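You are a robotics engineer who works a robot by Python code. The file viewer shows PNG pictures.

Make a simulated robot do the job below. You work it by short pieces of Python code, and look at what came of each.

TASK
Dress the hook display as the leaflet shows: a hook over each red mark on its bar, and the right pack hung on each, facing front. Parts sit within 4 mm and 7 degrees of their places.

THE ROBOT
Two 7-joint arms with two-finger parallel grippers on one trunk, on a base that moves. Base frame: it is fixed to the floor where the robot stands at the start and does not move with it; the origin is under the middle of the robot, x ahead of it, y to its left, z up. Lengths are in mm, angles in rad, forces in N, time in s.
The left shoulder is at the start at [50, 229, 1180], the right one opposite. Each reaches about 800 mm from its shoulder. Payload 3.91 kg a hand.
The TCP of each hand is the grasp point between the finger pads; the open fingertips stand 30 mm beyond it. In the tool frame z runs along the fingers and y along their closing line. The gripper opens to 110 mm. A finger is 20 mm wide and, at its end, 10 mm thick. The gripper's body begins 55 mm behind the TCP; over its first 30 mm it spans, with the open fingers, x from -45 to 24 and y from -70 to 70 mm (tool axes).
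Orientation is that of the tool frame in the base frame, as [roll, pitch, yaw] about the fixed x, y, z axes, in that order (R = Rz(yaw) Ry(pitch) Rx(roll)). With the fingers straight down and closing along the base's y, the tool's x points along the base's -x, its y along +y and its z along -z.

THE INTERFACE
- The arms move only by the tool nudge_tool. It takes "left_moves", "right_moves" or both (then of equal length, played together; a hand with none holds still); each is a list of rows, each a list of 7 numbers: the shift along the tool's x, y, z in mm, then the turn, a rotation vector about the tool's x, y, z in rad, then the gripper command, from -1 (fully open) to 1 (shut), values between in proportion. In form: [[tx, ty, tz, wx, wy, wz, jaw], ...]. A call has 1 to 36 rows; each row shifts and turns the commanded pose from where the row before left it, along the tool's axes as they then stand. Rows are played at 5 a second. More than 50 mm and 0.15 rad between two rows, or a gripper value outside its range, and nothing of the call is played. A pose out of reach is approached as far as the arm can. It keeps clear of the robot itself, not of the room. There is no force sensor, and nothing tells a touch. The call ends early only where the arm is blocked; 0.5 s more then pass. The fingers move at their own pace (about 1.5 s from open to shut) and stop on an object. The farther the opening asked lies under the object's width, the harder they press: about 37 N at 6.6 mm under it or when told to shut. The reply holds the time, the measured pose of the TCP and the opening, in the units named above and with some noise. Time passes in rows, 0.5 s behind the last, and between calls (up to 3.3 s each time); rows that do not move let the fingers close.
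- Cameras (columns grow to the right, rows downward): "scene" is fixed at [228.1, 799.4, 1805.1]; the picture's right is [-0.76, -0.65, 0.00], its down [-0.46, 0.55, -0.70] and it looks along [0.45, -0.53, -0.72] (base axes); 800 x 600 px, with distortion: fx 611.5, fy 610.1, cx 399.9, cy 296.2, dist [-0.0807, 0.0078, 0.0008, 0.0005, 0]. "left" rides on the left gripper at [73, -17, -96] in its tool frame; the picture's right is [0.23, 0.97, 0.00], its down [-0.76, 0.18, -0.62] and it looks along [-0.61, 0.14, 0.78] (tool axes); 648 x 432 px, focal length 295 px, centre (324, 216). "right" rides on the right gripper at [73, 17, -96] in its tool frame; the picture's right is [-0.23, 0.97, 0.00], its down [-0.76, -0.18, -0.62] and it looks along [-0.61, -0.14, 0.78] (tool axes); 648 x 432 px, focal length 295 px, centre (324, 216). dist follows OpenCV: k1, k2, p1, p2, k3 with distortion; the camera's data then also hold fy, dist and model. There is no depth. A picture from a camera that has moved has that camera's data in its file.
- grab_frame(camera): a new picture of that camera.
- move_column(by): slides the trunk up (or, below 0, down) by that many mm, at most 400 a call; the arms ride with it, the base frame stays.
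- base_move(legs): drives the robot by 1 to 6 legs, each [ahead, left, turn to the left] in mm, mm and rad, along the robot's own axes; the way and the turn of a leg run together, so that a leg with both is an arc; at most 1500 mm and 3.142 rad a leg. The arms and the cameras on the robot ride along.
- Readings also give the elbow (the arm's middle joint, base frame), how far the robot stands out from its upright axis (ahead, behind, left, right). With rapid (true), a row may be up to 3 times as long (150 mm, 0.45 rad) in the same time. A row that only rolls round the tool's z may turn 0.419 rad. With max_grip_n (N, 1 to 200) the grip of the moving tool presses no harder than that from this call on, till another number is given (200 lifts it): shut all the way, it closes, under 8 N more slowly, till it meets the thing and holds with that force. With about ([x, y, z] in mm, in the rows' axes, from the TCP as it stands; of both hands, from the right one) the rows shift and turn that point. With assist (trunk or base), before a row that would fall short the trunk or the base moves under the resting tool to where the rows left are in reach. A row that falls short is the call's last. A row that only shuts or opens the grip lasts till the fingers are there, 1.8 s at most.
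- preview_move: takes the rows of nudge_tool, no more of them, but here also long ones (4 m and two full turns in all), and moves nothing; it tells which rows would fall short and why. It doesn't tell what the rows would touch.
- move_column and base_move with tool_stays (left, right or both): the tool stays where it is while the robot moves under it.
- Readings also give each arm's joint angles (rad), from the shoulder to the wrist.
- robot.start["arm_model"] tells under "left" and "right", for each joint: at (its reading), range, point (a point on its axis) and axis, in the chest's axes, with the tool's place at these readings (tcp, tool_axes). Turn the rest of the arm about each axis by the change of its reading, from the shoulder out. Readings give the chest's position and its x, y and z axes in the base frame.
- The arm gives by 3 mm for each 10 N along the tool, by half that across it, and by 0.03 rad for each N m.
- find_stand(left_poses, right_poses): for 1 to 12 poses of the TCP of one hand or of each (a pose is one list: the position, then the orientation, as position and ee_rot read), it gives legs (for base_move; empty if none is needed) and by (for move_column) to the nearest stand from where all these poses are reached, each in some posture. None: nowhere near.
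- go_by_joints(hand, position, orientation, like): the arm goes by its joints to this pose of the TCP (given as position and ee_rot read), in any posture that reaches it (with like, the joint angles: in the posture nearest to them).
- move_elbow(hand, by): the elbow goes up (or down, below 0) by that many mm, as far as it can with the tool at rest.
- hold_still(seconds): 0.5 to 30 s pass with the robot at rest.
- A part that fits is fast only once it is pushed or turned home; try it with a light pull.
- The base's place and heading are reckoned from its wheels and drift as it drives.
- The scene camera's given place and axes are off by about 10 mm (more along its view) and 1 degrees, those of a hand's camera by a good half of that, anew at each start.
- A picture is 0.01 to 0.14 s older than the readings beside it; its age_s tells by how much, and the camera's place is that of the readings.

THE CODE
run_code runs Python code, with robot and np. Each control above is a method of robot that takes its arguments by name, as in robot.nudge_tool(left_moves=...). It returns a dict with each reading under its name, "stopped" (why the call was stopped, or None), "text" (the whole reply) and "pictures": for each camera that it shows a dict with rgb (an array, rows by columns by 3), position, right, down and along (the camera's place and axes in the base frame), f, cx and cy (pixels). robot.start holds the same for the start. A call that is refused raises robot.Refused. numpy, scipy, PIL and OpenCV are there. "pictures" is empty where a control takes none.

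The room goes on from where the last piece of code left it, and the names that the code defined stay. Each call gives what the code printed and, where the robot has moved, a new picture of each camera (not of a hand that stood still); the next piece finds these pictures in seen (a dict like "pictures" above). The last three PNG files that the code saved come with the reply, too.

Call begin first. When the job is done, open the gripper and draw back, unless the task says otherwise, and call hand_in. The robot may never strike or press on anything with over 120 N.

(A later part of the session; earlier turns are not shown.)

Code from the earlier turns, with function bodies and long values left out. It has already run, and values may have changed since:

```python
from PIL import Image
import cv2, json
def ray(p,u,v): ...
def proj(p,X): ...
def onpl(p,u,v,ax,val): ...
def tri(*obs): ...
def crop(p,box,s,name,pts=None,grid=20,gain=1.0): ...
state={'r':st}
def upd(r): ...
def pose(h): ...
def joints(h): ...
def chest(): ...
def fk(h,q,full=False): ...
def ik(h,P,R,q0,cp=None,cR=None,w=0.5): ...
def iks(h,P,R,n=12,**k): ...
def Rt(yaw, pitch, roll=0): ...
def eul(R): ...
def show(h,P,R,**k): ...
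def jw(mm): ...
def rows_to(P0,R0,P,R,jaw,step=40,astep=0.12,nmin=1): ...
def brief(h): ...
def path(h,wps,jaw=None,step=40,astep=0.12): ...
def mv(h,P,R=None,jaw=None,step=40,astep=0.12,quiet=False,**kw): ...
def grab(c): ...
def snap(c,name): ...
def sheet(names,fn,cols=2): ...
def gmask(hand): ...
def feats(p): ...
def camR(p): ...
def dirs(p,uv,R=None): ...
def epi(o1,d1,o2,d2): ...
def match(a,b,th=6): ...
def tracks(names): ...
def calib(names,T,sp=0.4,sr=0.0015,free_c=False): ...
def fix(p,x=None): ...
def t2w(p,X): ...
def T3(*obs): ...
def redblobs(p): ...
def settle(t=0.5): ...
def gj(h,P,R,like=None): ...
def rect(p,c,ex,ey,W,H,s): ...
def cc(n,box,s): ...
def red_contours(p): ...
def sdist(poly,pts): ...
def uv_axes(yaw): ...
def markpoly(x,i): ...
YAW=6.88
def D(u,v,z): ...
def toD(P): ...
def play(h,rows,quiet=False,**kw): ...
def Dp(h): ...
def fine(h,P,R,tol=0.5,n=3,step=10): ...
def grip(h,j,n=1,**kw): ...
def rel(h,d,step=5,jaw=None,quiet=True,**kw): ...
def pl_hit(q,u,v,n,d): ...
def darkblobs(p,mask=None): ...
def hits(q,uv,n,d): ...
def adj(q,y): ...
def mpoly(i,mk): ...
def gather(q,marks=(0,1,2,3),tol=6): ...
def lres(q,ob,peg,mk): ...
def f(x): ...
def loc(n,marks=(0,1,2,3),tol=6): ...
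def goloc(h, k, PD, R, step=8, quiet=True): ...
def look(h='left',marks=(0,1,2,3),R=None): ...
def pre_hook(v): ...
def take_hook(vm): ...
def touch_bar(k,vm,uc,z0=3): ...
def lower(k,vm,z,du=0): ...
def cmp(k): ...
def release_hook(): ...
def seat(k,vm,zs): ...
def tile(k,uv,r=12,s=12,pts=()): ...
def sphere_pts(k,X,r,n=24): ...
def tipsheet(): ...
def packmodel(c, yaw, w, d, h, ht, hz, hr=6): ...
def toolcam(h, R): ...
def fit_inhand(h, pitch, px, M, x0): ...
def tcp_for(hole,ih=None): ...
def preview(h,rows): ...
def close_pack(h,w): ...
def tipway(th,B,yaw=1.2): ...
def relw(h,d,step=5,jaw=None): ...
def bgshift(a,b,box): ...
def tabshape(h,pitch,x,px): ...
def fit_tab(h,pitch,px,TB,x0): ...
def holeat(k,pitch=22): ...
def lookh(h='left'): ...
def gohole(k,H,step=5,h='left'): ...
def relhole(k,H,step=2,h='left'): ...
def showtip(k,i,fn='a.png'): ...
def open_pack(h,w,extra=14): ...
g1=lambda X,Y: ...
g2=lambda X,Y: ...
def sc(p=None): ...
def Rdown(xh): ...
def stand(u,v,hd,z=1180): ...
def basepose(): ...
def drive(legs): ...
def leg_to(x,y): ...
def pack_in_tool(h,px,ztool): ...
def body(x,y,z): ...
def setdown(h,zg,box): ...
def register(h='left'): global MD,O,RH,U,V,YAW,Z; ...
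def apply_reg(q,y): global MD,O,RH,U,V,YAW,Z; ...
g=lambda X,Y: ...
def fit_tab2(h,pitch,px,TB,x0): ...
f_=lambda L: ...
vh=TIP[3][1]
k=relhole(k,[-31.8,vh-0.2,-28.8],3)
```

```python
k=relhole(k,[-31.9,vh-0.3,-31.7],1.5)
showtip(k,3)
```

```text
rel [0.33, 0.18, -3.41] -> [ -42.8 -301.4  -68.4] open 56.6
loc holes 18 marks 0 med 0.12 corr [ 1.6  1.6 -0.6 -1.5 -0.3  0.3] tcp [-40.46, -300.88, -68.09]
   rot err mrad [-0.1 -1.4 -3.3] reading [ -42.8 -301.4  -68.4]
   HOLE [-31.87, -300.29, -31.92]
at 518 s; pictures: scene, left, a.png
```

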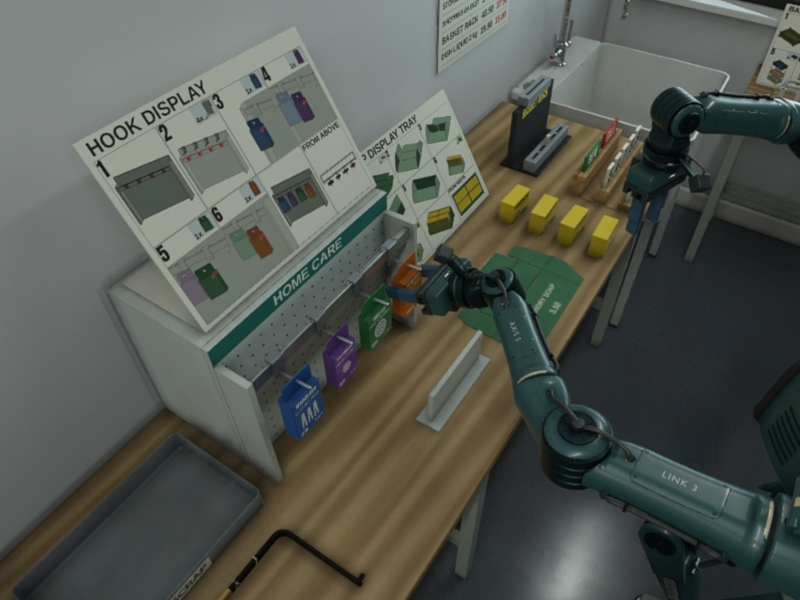

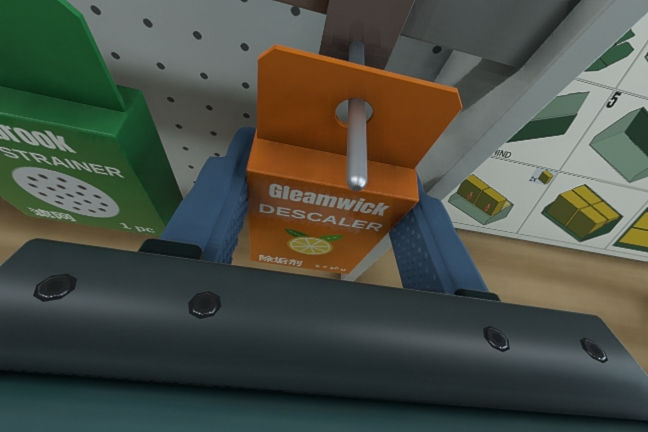

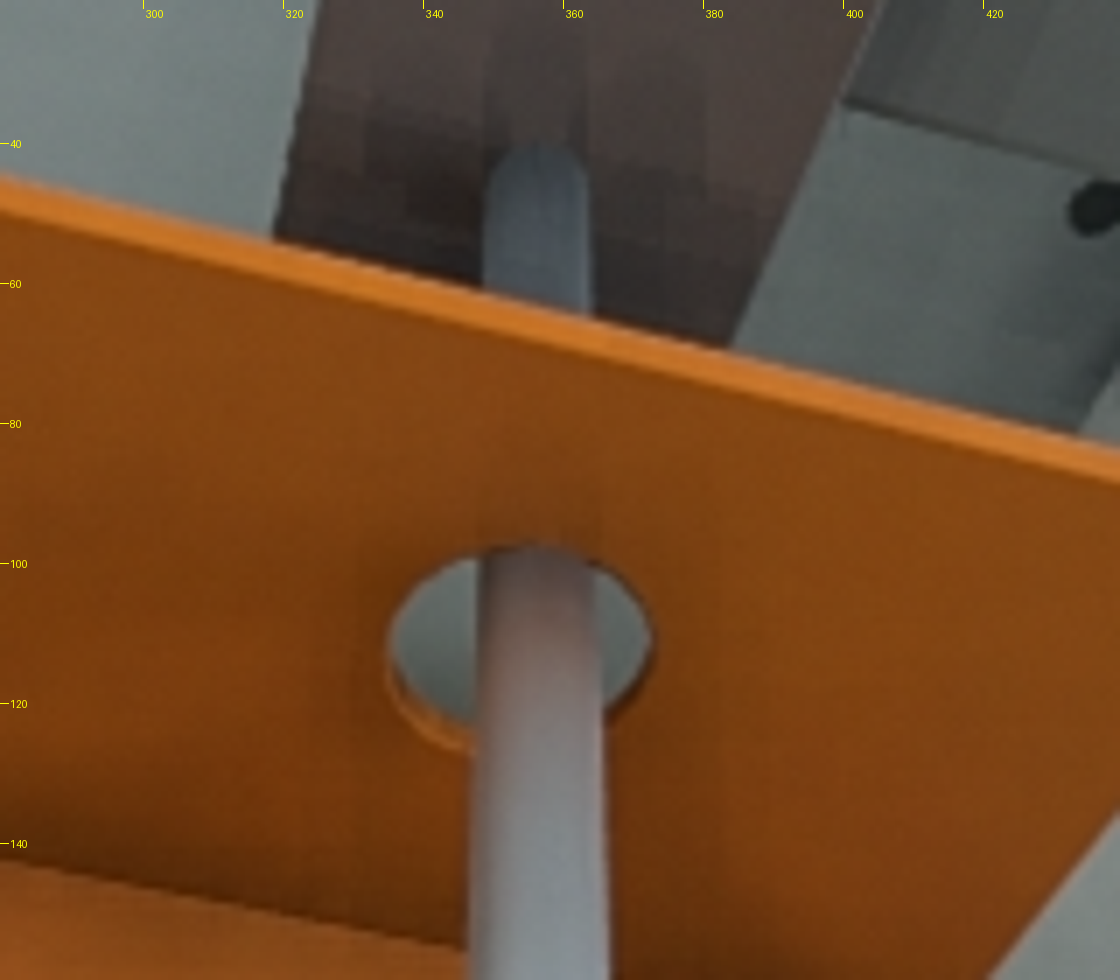

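```python
play('left',[[0,0,0,0,0,0,jw(w_)] for w_ in [57.2,57.2,57.2,60.5,60.5,64,69,69]])
settle(1.0)
k=lookh()
crop(k,(210,10,500,280),5,'a.png',gain=1.2)
```

```text
t 519.9 left P [ 735.5  218.8 1050.6] z [0.915, 0.127, -0.382] y [0.135, -0.991, -0.006] open 68.9 q [1.46, 0.05, -1.55, 0.91, 0.36, -0.91, -1.83] elb [322.3, 378.5, 1142.9] chest [1.6, 106.7, 1177.0]
loc holes 16 marks 0 med 0.15 corr [ 1.8  0.6  0.5 -2.5 -0.9 -0.3] tcp [-40.54, -300.54, -67.94]
   rot err mrad [ 2.5 -6.6  3.5] reading [ -43.  -301.   -68.3]
   HOLE [-31.76, -300.21, -31.81]
at 521 s; pictures: scene, left, a.png
```

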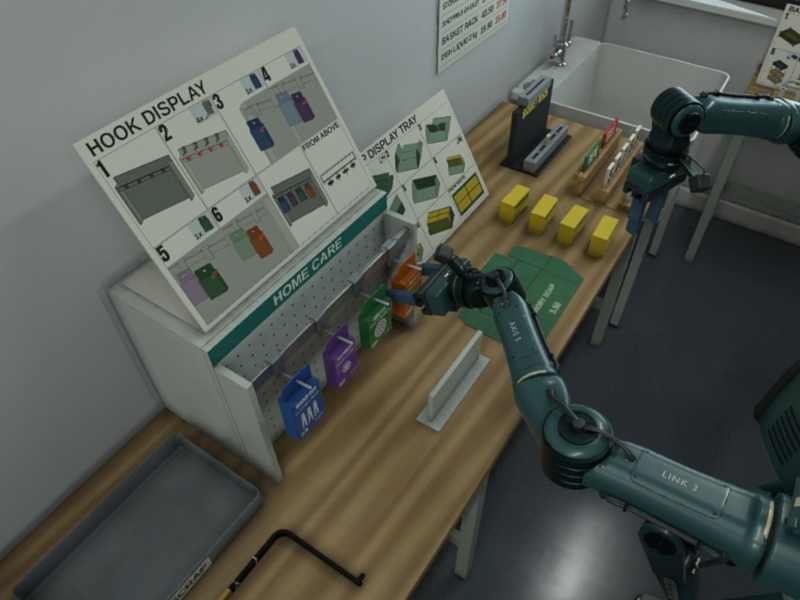

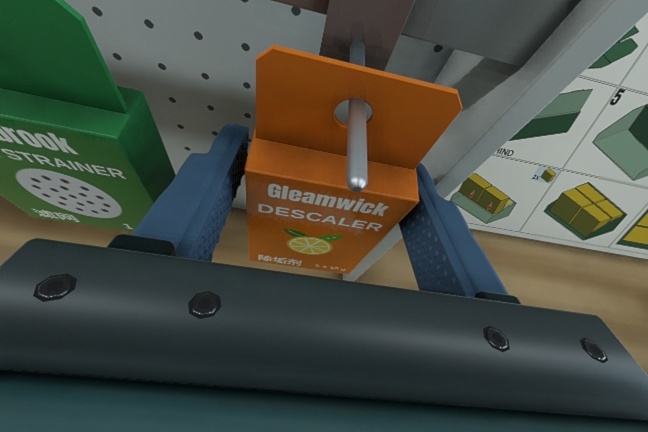

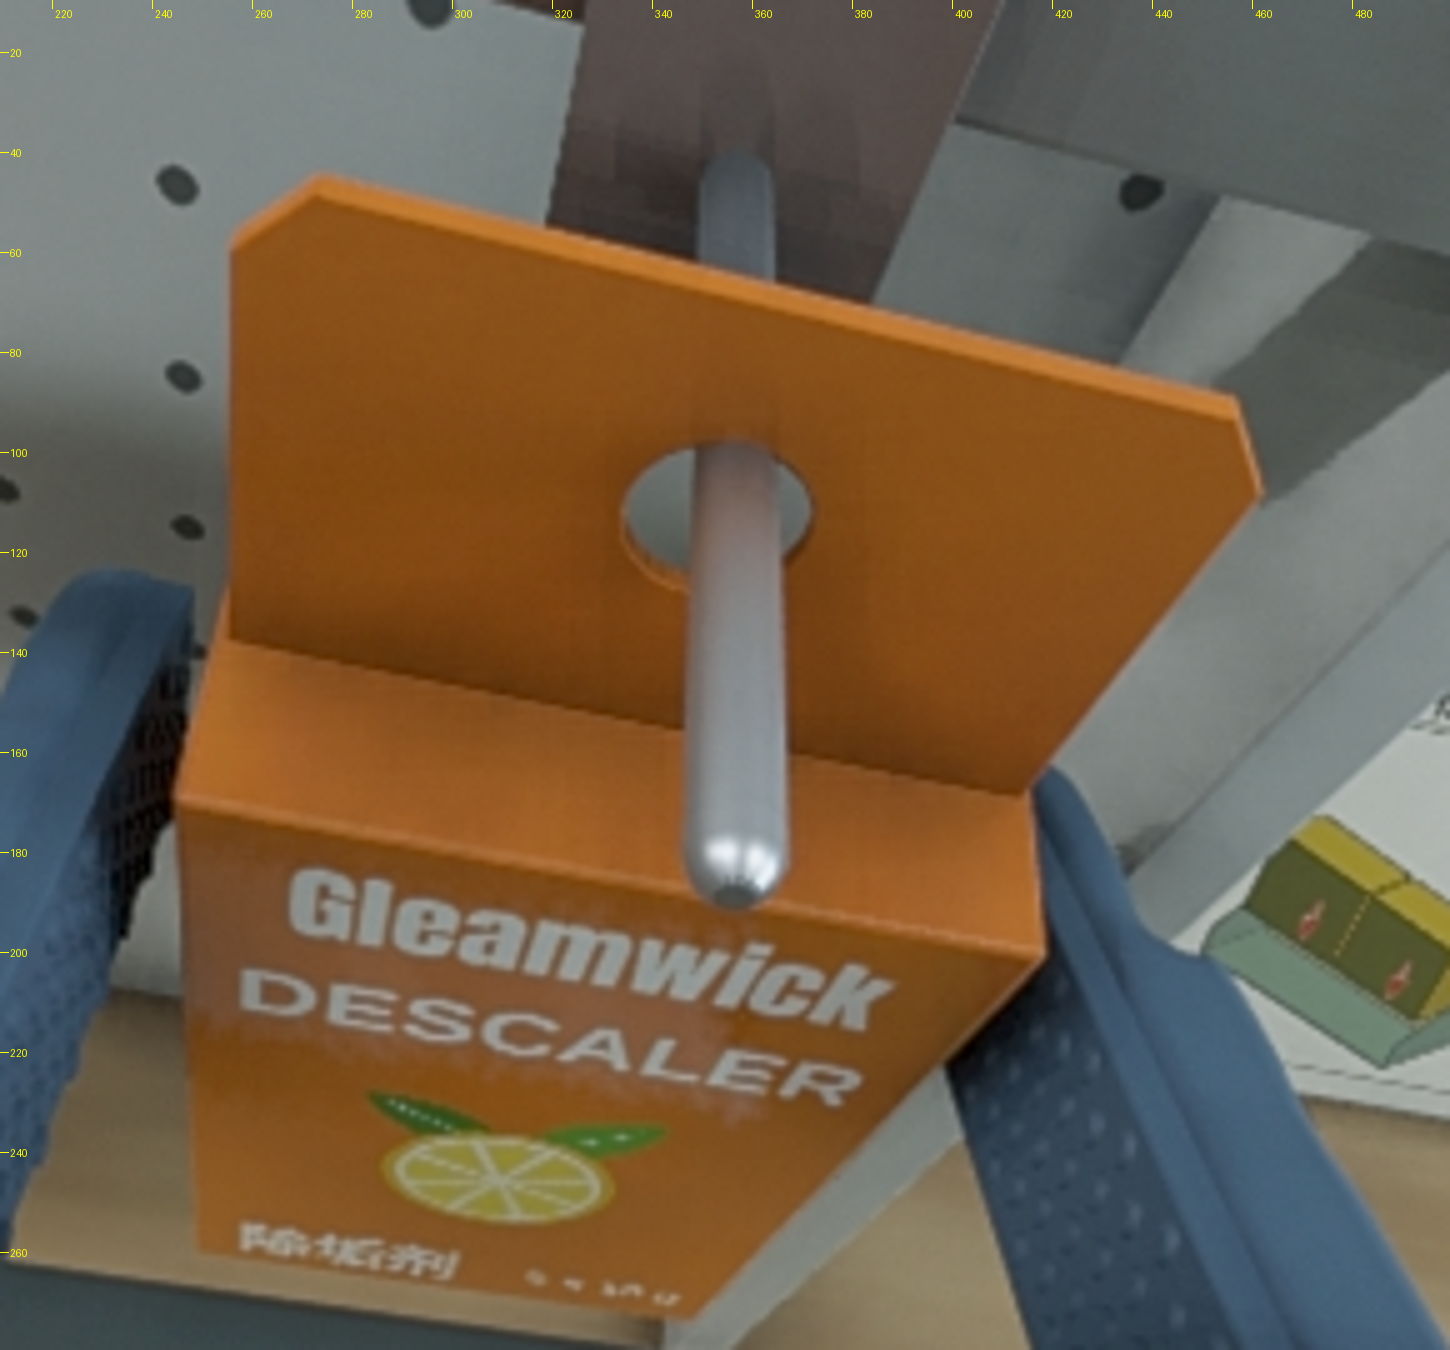

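```python
rel('left',[-50,0,0],step=6)
rel('left',[-30,0,35],step=12)
KS=[]
for v_ in (-270,-150,-30):
    mv('left',D(-165,v_,5),Rt(YAW,15),jaw=-1,step=25,quiet=True);settle(0.5)
    KS.append(look('left',marks=()))
for k_,fn in zip(KS,['a.png','b.png','c.png']):
    crop(k_,(0,0,648,240),2.4,fn,gain=1.2)
```

```text
rel [-50, 0, 0] -> [ -90.  -301.8  -68. ] open 68.9
rel [-30, 0, 35] -> [-123.1 -301.8  -33.2] open 68.9
loc holes 42 marks 0 med 0.13 corr [ 1.5  1.3 -0.  -2.7 -2.4 -0.6] tcp [-162.75, -269.52, 4.22]
loc holes 65 marks 0 med 0.09 corr [ 1.8  1.8 -0.2 -0.2 -1.3 -0.5] tcp [-165.58, -148.4, 4.24]
loc holes 58 marks 0 med 0.17 corr [ 1.1  1.2  0.8 -1.4 -1.4  0.2] tcp [-164.7, -28.08, 5.81]
at 530 s; pictures: scene, left, a.png, b.png, c.png
```

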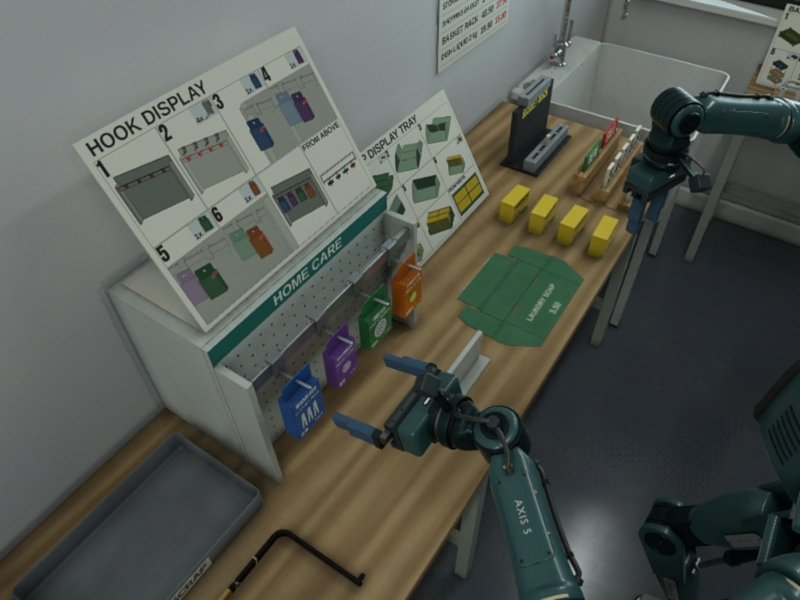

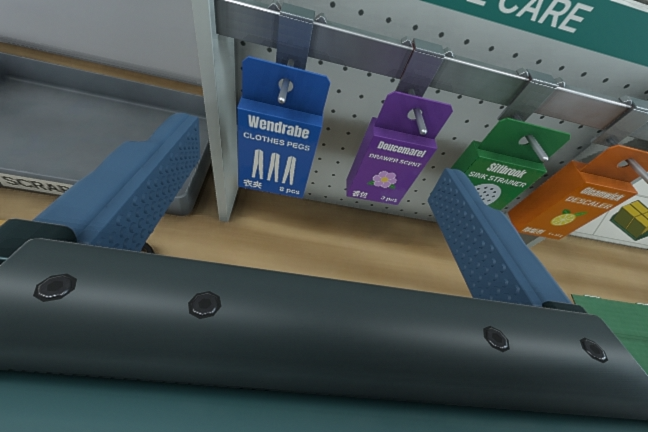

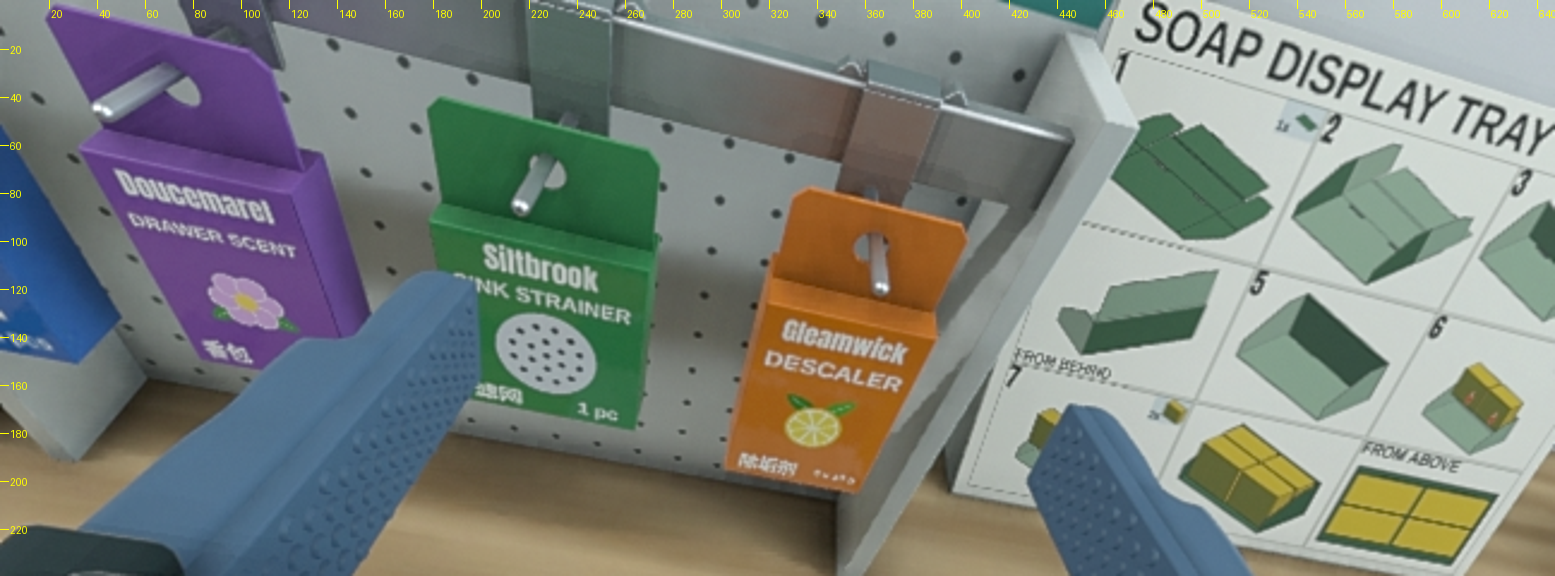

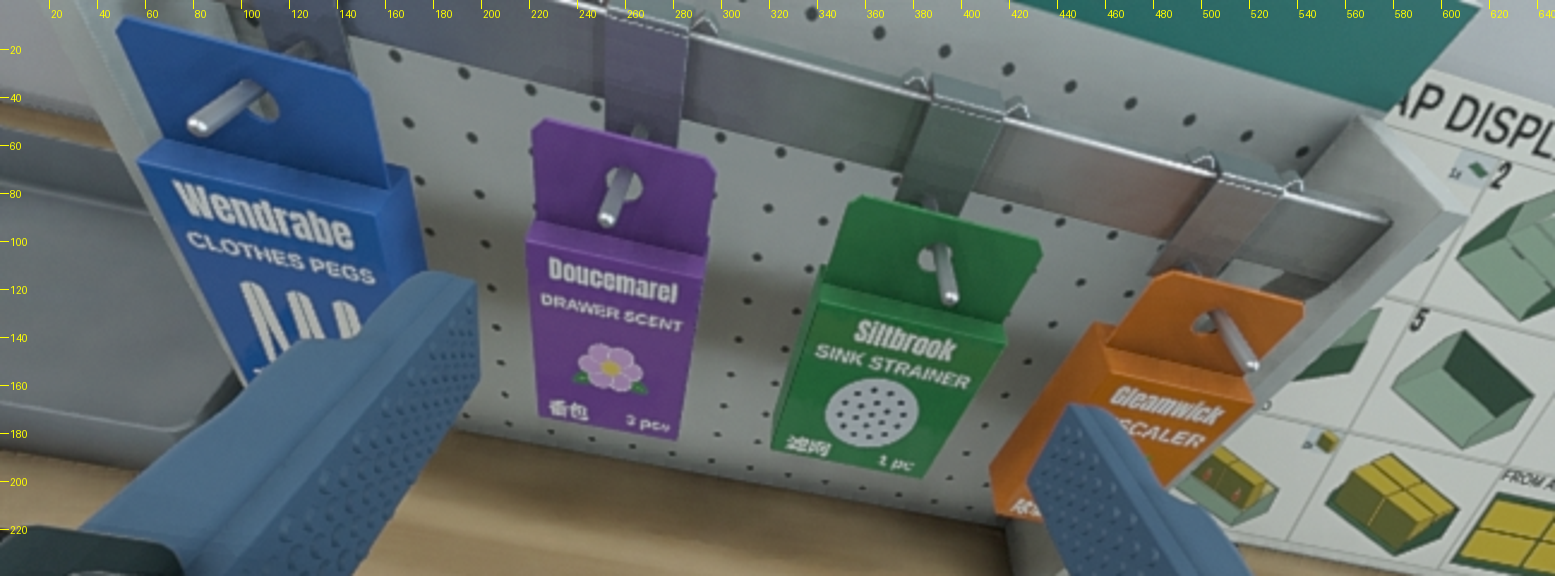

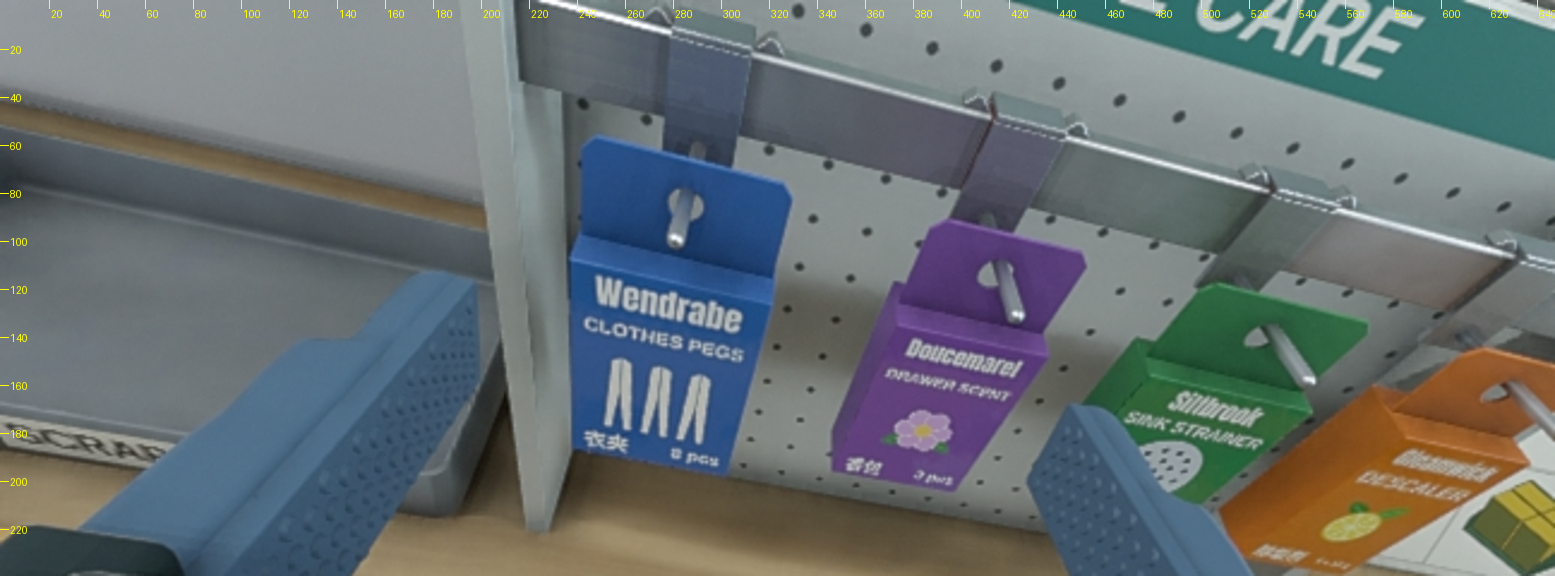

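```python
def T2(i,p,j,q_):
    f=lambda X:(X[0]/2.4-.5,X[1]/2.4-.5)
    X,e=tri((KS[i],*f(p)),(KS[j],*f(q_)));return toD(X)
data={'blue':(1,2,[((116,33),(583,152)),((369,93),(791,200)),((138,161),(571,257)),((374,213),(771,305))]),
'purple':(1,2,[((532,132),(931,231)),((715,176),(1085,266)),((527,240),(896,329)),((703,279),(1047,357)),((539,415),(833,472)),((677,440),(955,491))]),
'green':(0,1,[((428,113),(847,208)),((660,167),(1042,255)),((430,224),(817,302)),((654,272),(1006,344)),((636,429),(921,479))]),
'orange':(0,1,[((791,199),(1152,280)),((967,238),(1304,314)),((767,302),(1111,372)),((938,339),(1254,403)),((724,470),(1000,513))])}
for n,(i,j,L) in data.items():
    X=np.array([T2(i,p,j,q_) for p,q_ in L]);d=X[0]-X[1];d2=X[2]-X[3]
    print(n,'tab mid',np.round((X[0]+X[1])/2+[0.8,0,0],1),'yaw %.1f %.1f roll %.1f w %.1f'%(np.degrees(np.arctan2(-d[0],d[1])),np.degrees(np.arctan2(-d2[0],d2[1])),np.degrees(np.arctan2(d[2],d[1])),np.linalg.norm(d2)));print(X[2:])
mv('left',D(-230,-150,120),Rt(YAW,20),step=30,quiet=True)
p=snap('left','Z1');Image.fromarray(p['rgb']).resize((1555,1037),Image.BICUBIC).save('a.png')
s_=grab('scene');crop(s_,(60,10,420,340),4,'b.png',grid=0)
```

```text
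blue tab mid [-33.3   0.2 -22.8] yaw 2.2 -0.7 roll 0.9 w 63.2
[[-46.9  32.3 -50.4]
 [-47.7 -30.9 -50.8]]
purple tab mid [ -32.2 -100.8  -22.7] yaw 1.6 1.5 roll 0.5 w 54.8
[[ -43.9  -73.8  -51.9]
 [ -42.5 -128.5  -52.1]
 [ -45.1  -73.8 -128.8]
 [ -43.9 -128.4 -129. ]]
green tab mid [ -31.7 -200.1  -23. ] yaw -0.0 0.9 roll -0.3 w 67.7
[[ -41.3 -166.4  -52.3]
 [ -40.2 -234.1  -52.9]
 [ -41.4 -232.8 -127.5]]
orange tab mid [ -31.2 -299.3  -22.5] yaw -0.8 2.4 roll -1.5 w 58.6
[[ -46.6 -270.7  -50.2]
 [ -44.2 -329.2  -51.9]
 [ -49.3 -270.2 -132.1]]
at 531 s; pictures: scene, left, a.png, b.png
```

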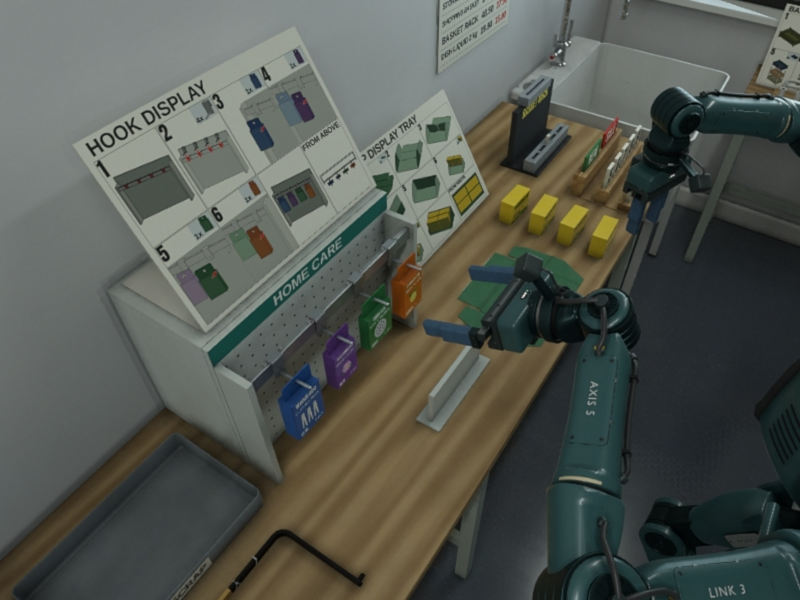

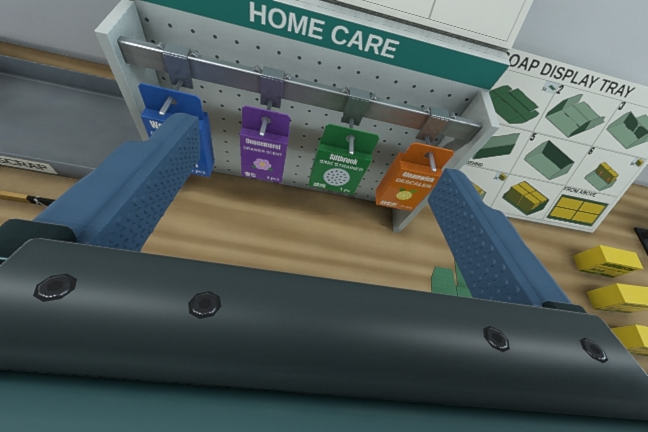

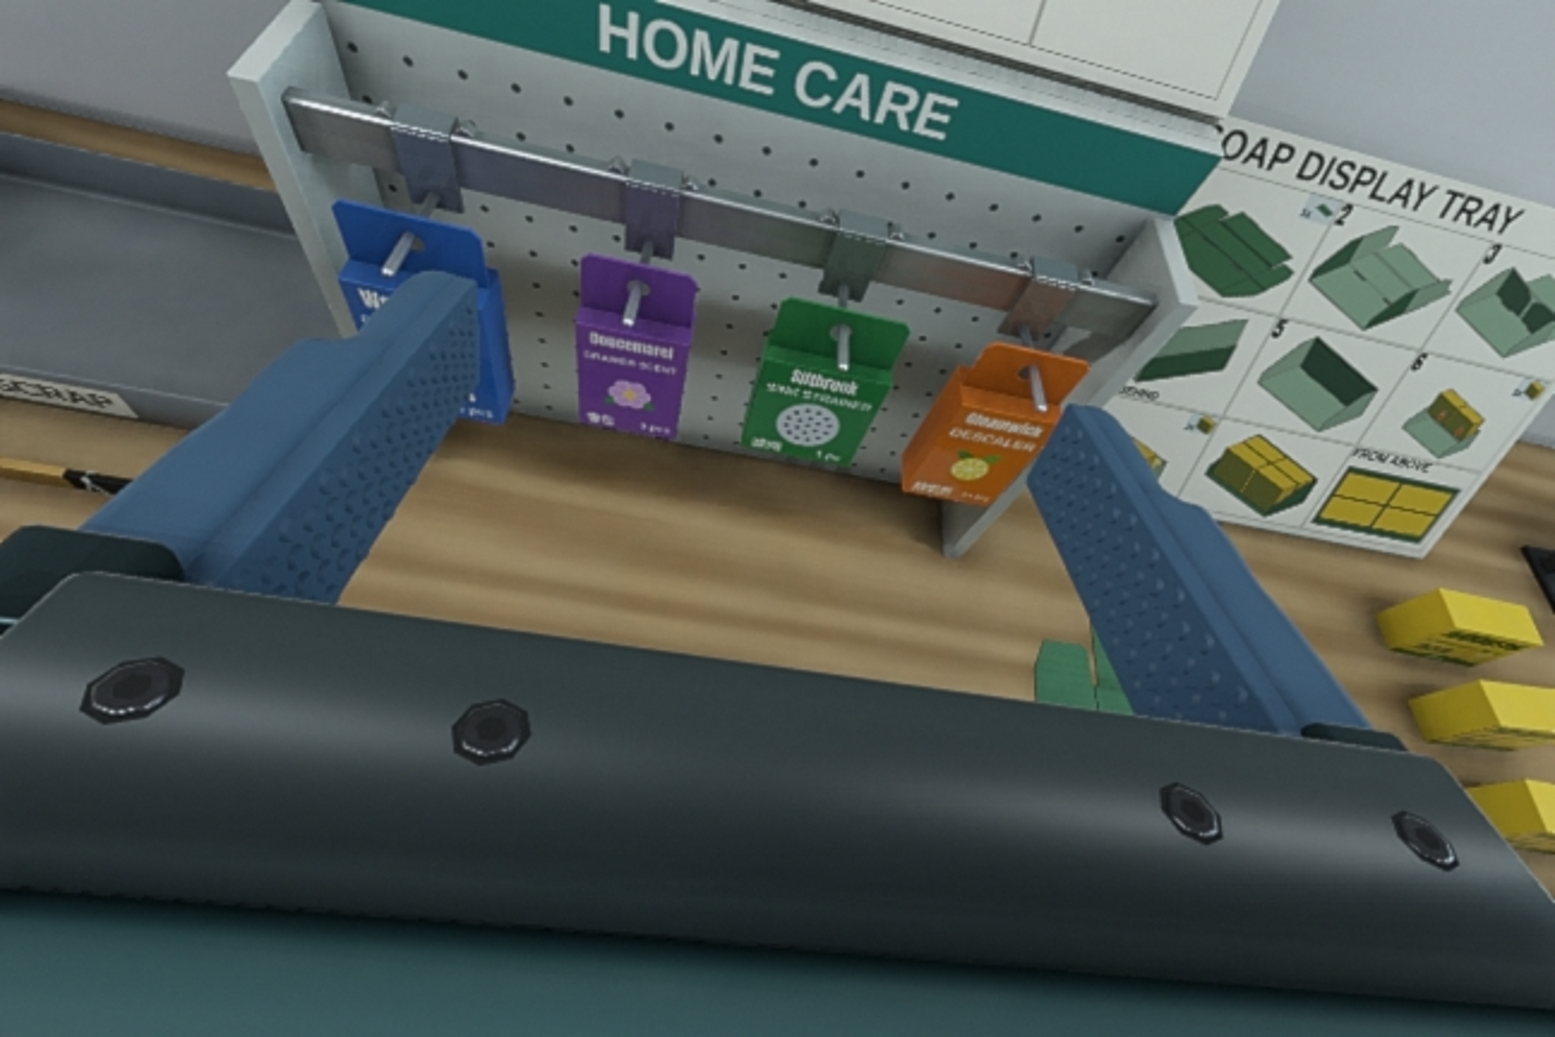

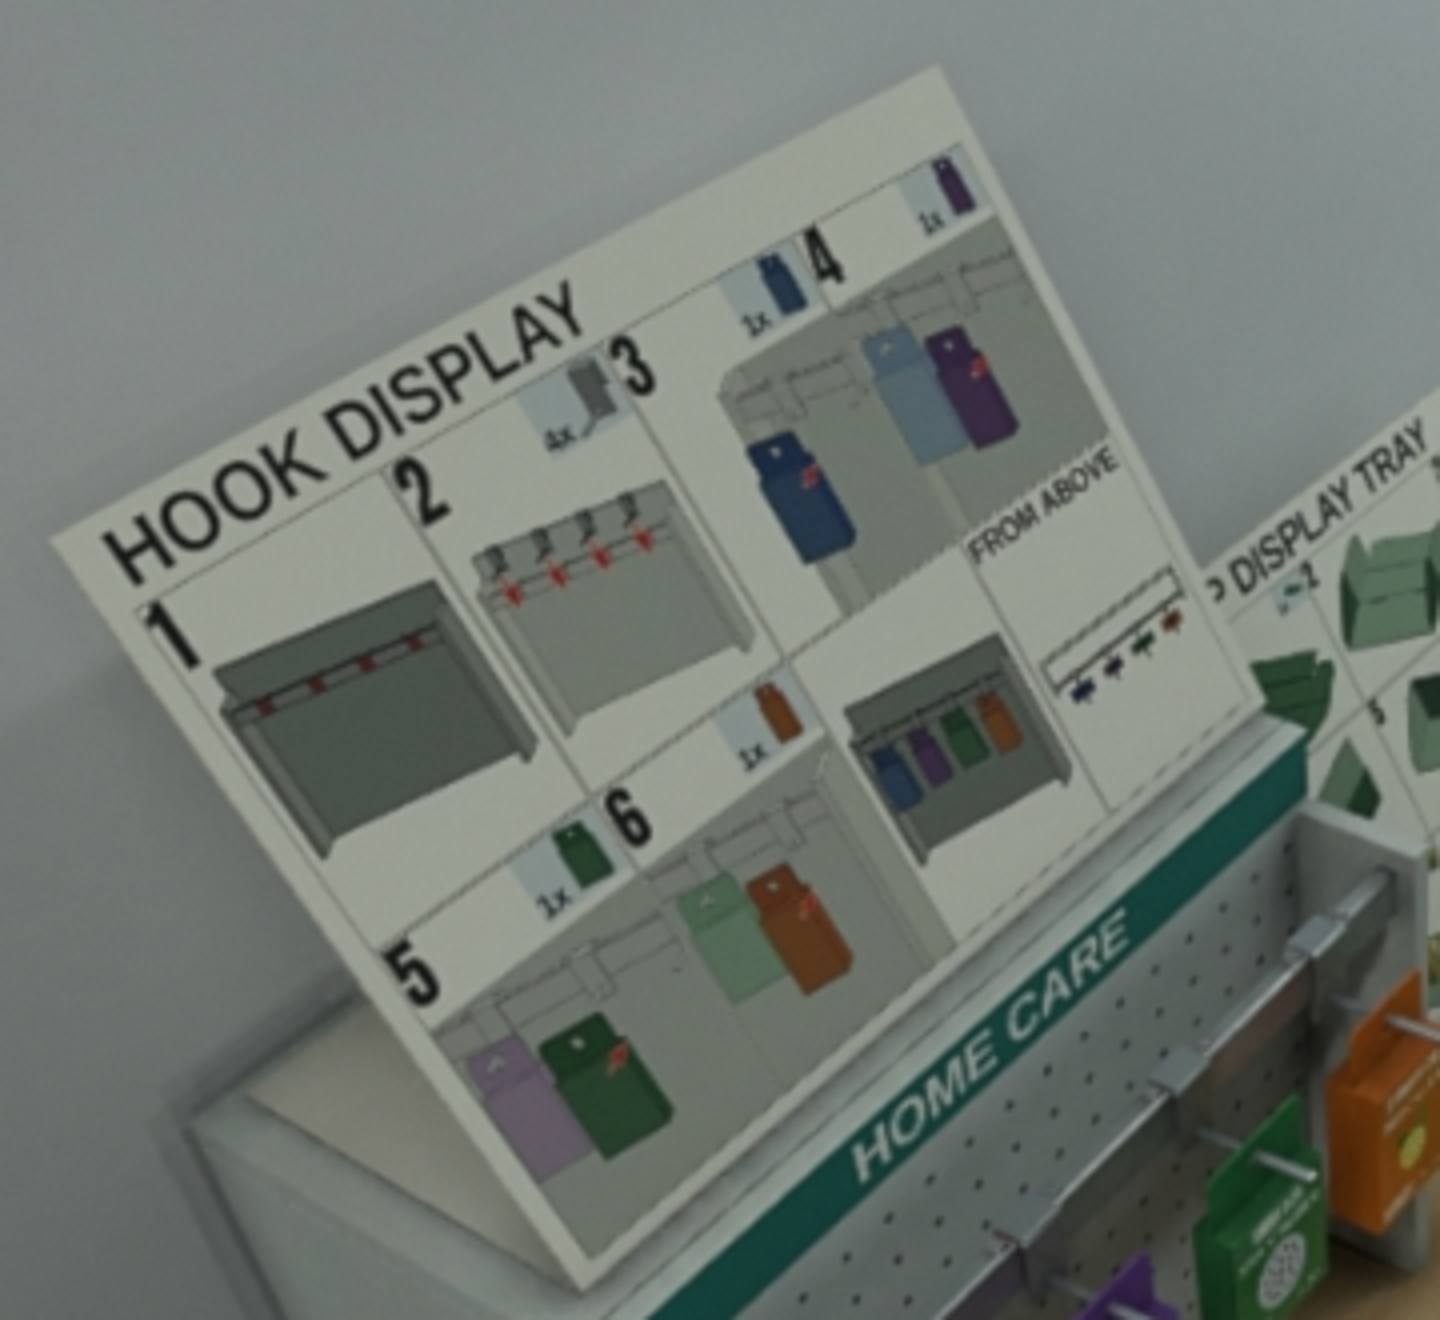

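```python
mv('left',D(-330,-60,130),Rt(YAW,20),jaw=-1,step=30,quiet=True)
play('right',[[0,0,0,0,0,0,-1.0]]*2,quiet=True)
drive([[-150,0,0]])
settle(10)
s1=grab('scene')['rgb'];s0=robot.start['pictures']['scene']['rgb']
Image.fromarray(np.hstack([s0,s1])).save('a.png')
d=np.abs(cv2.GaussianBlur(s1,(3,3),0).astype(int)-cv2.GaussianBlur(s0,(3,3),0).astype(int)).max(2)
Image.fromarray(np.clip(d*4,0,255).astype(np.uint8)).resize((1200,900)).save('b.png')
print(state['r']['left_opening'],state['r']['right_opening'],Dp('left'),Dp('right'))
```

```text
['time_s: 535.9', 'left_position: [270.2, 400.6, 1249.8]', 'left_opening: 109.8', 'left_elbow: [-55.0, 618.1, 1219.2]', 'right_position: [311.2, -102.8, 1173.0]', 'right_opening: 109.7', 'right_elbow: [132.8, -337.7, 1297.8]', 'trunk travel left (down, up): [-399.0, 104.0]', 'robot x, y, heading: [-151.4, 86.8, 0.136]', 'stands out: [488.0, 295.0, 577.0, 526.0]', 'chest position: [-148.0, 86.9, 1179.3]', 'chest axes: [[0.9906, 0.1368, 0.0005], [-0.1368, 0.9906, 0.0], [-0.0005, -0.0001, 1.0]]']
base [-148.0, 86.9, 0.137]
109.8 109.7 [-479.3  -57.4  130.6] [-507.4 -561.4   53.8]
at 546 s; pictures: scene, right, left, a.png, b.png
```

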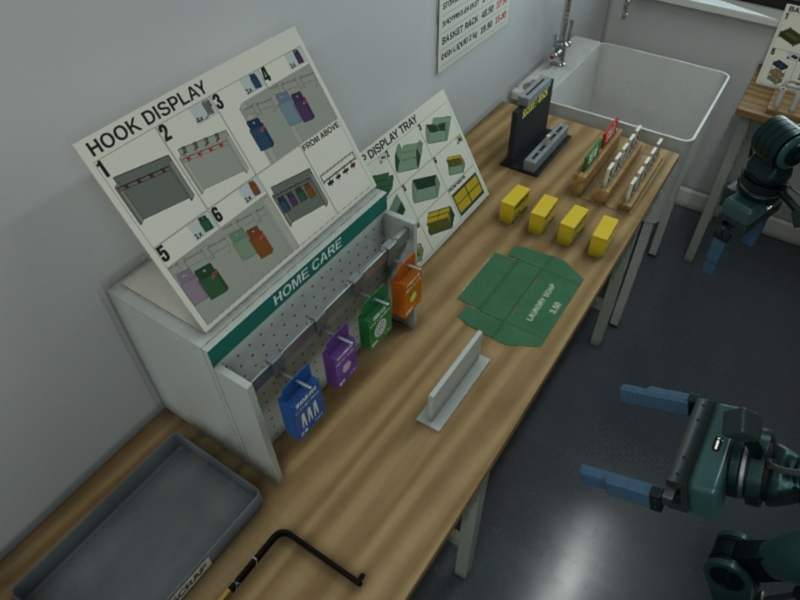

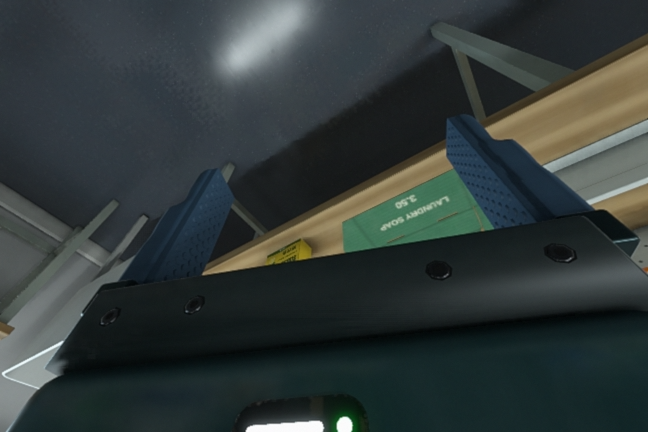

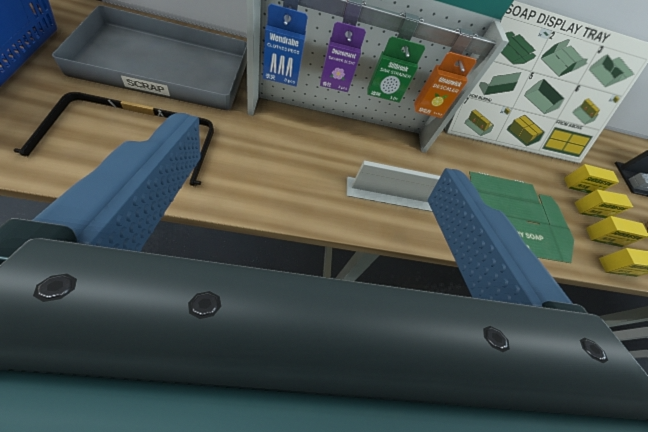

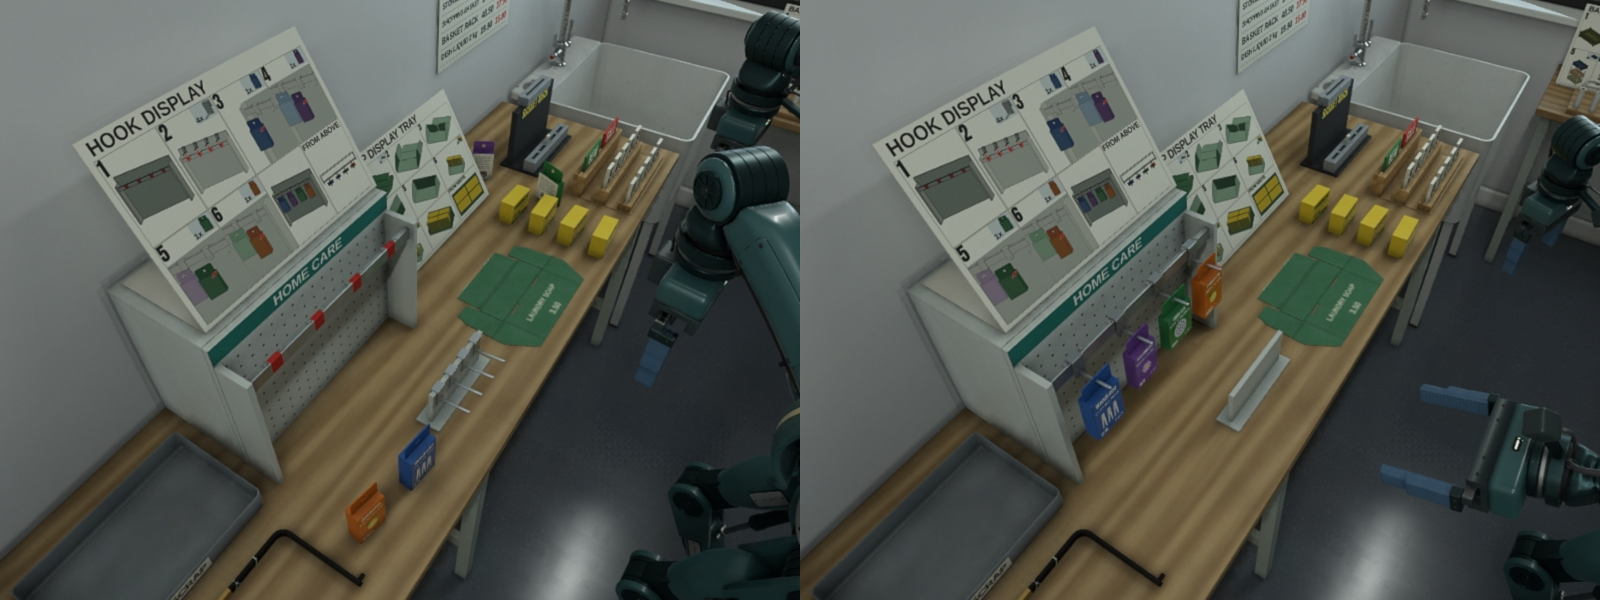

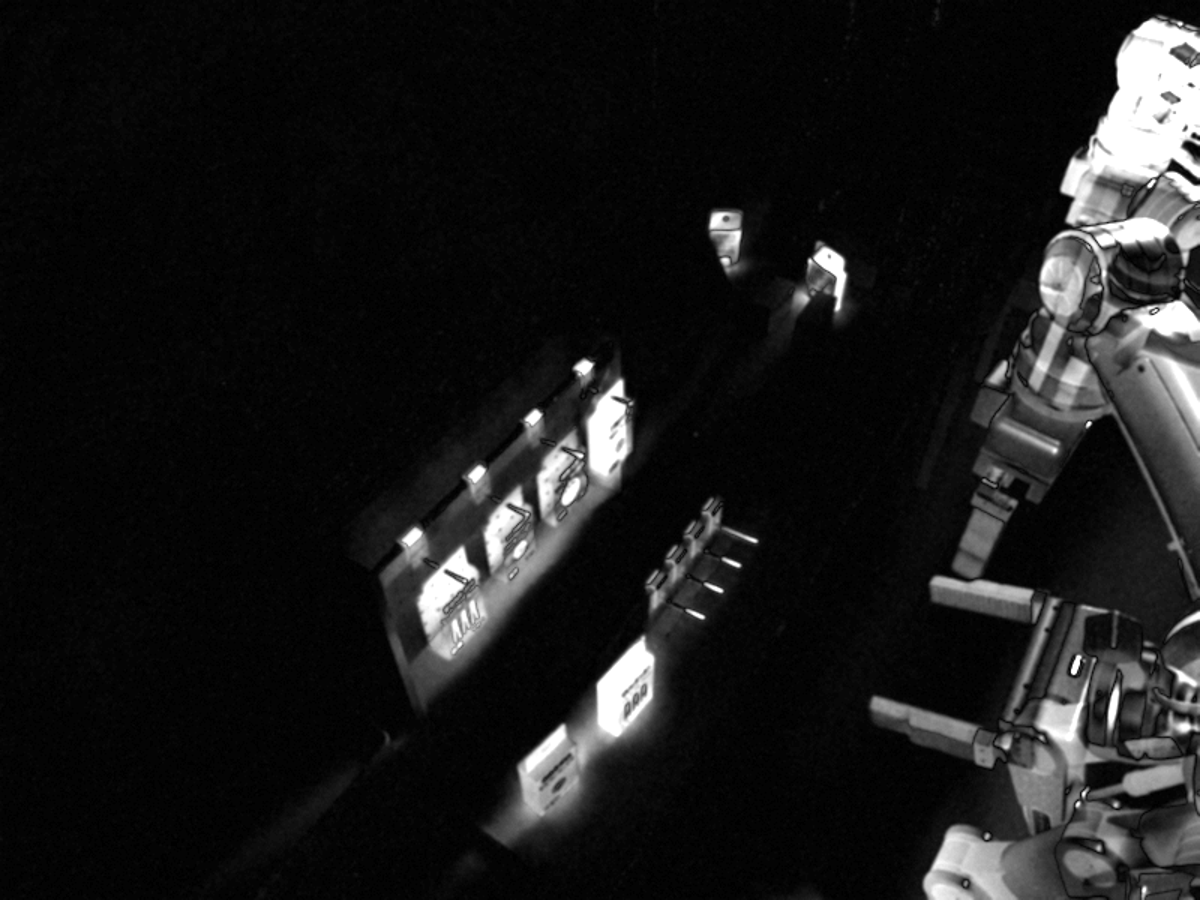

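Request:
hand_in()

```text
Handed in.
```

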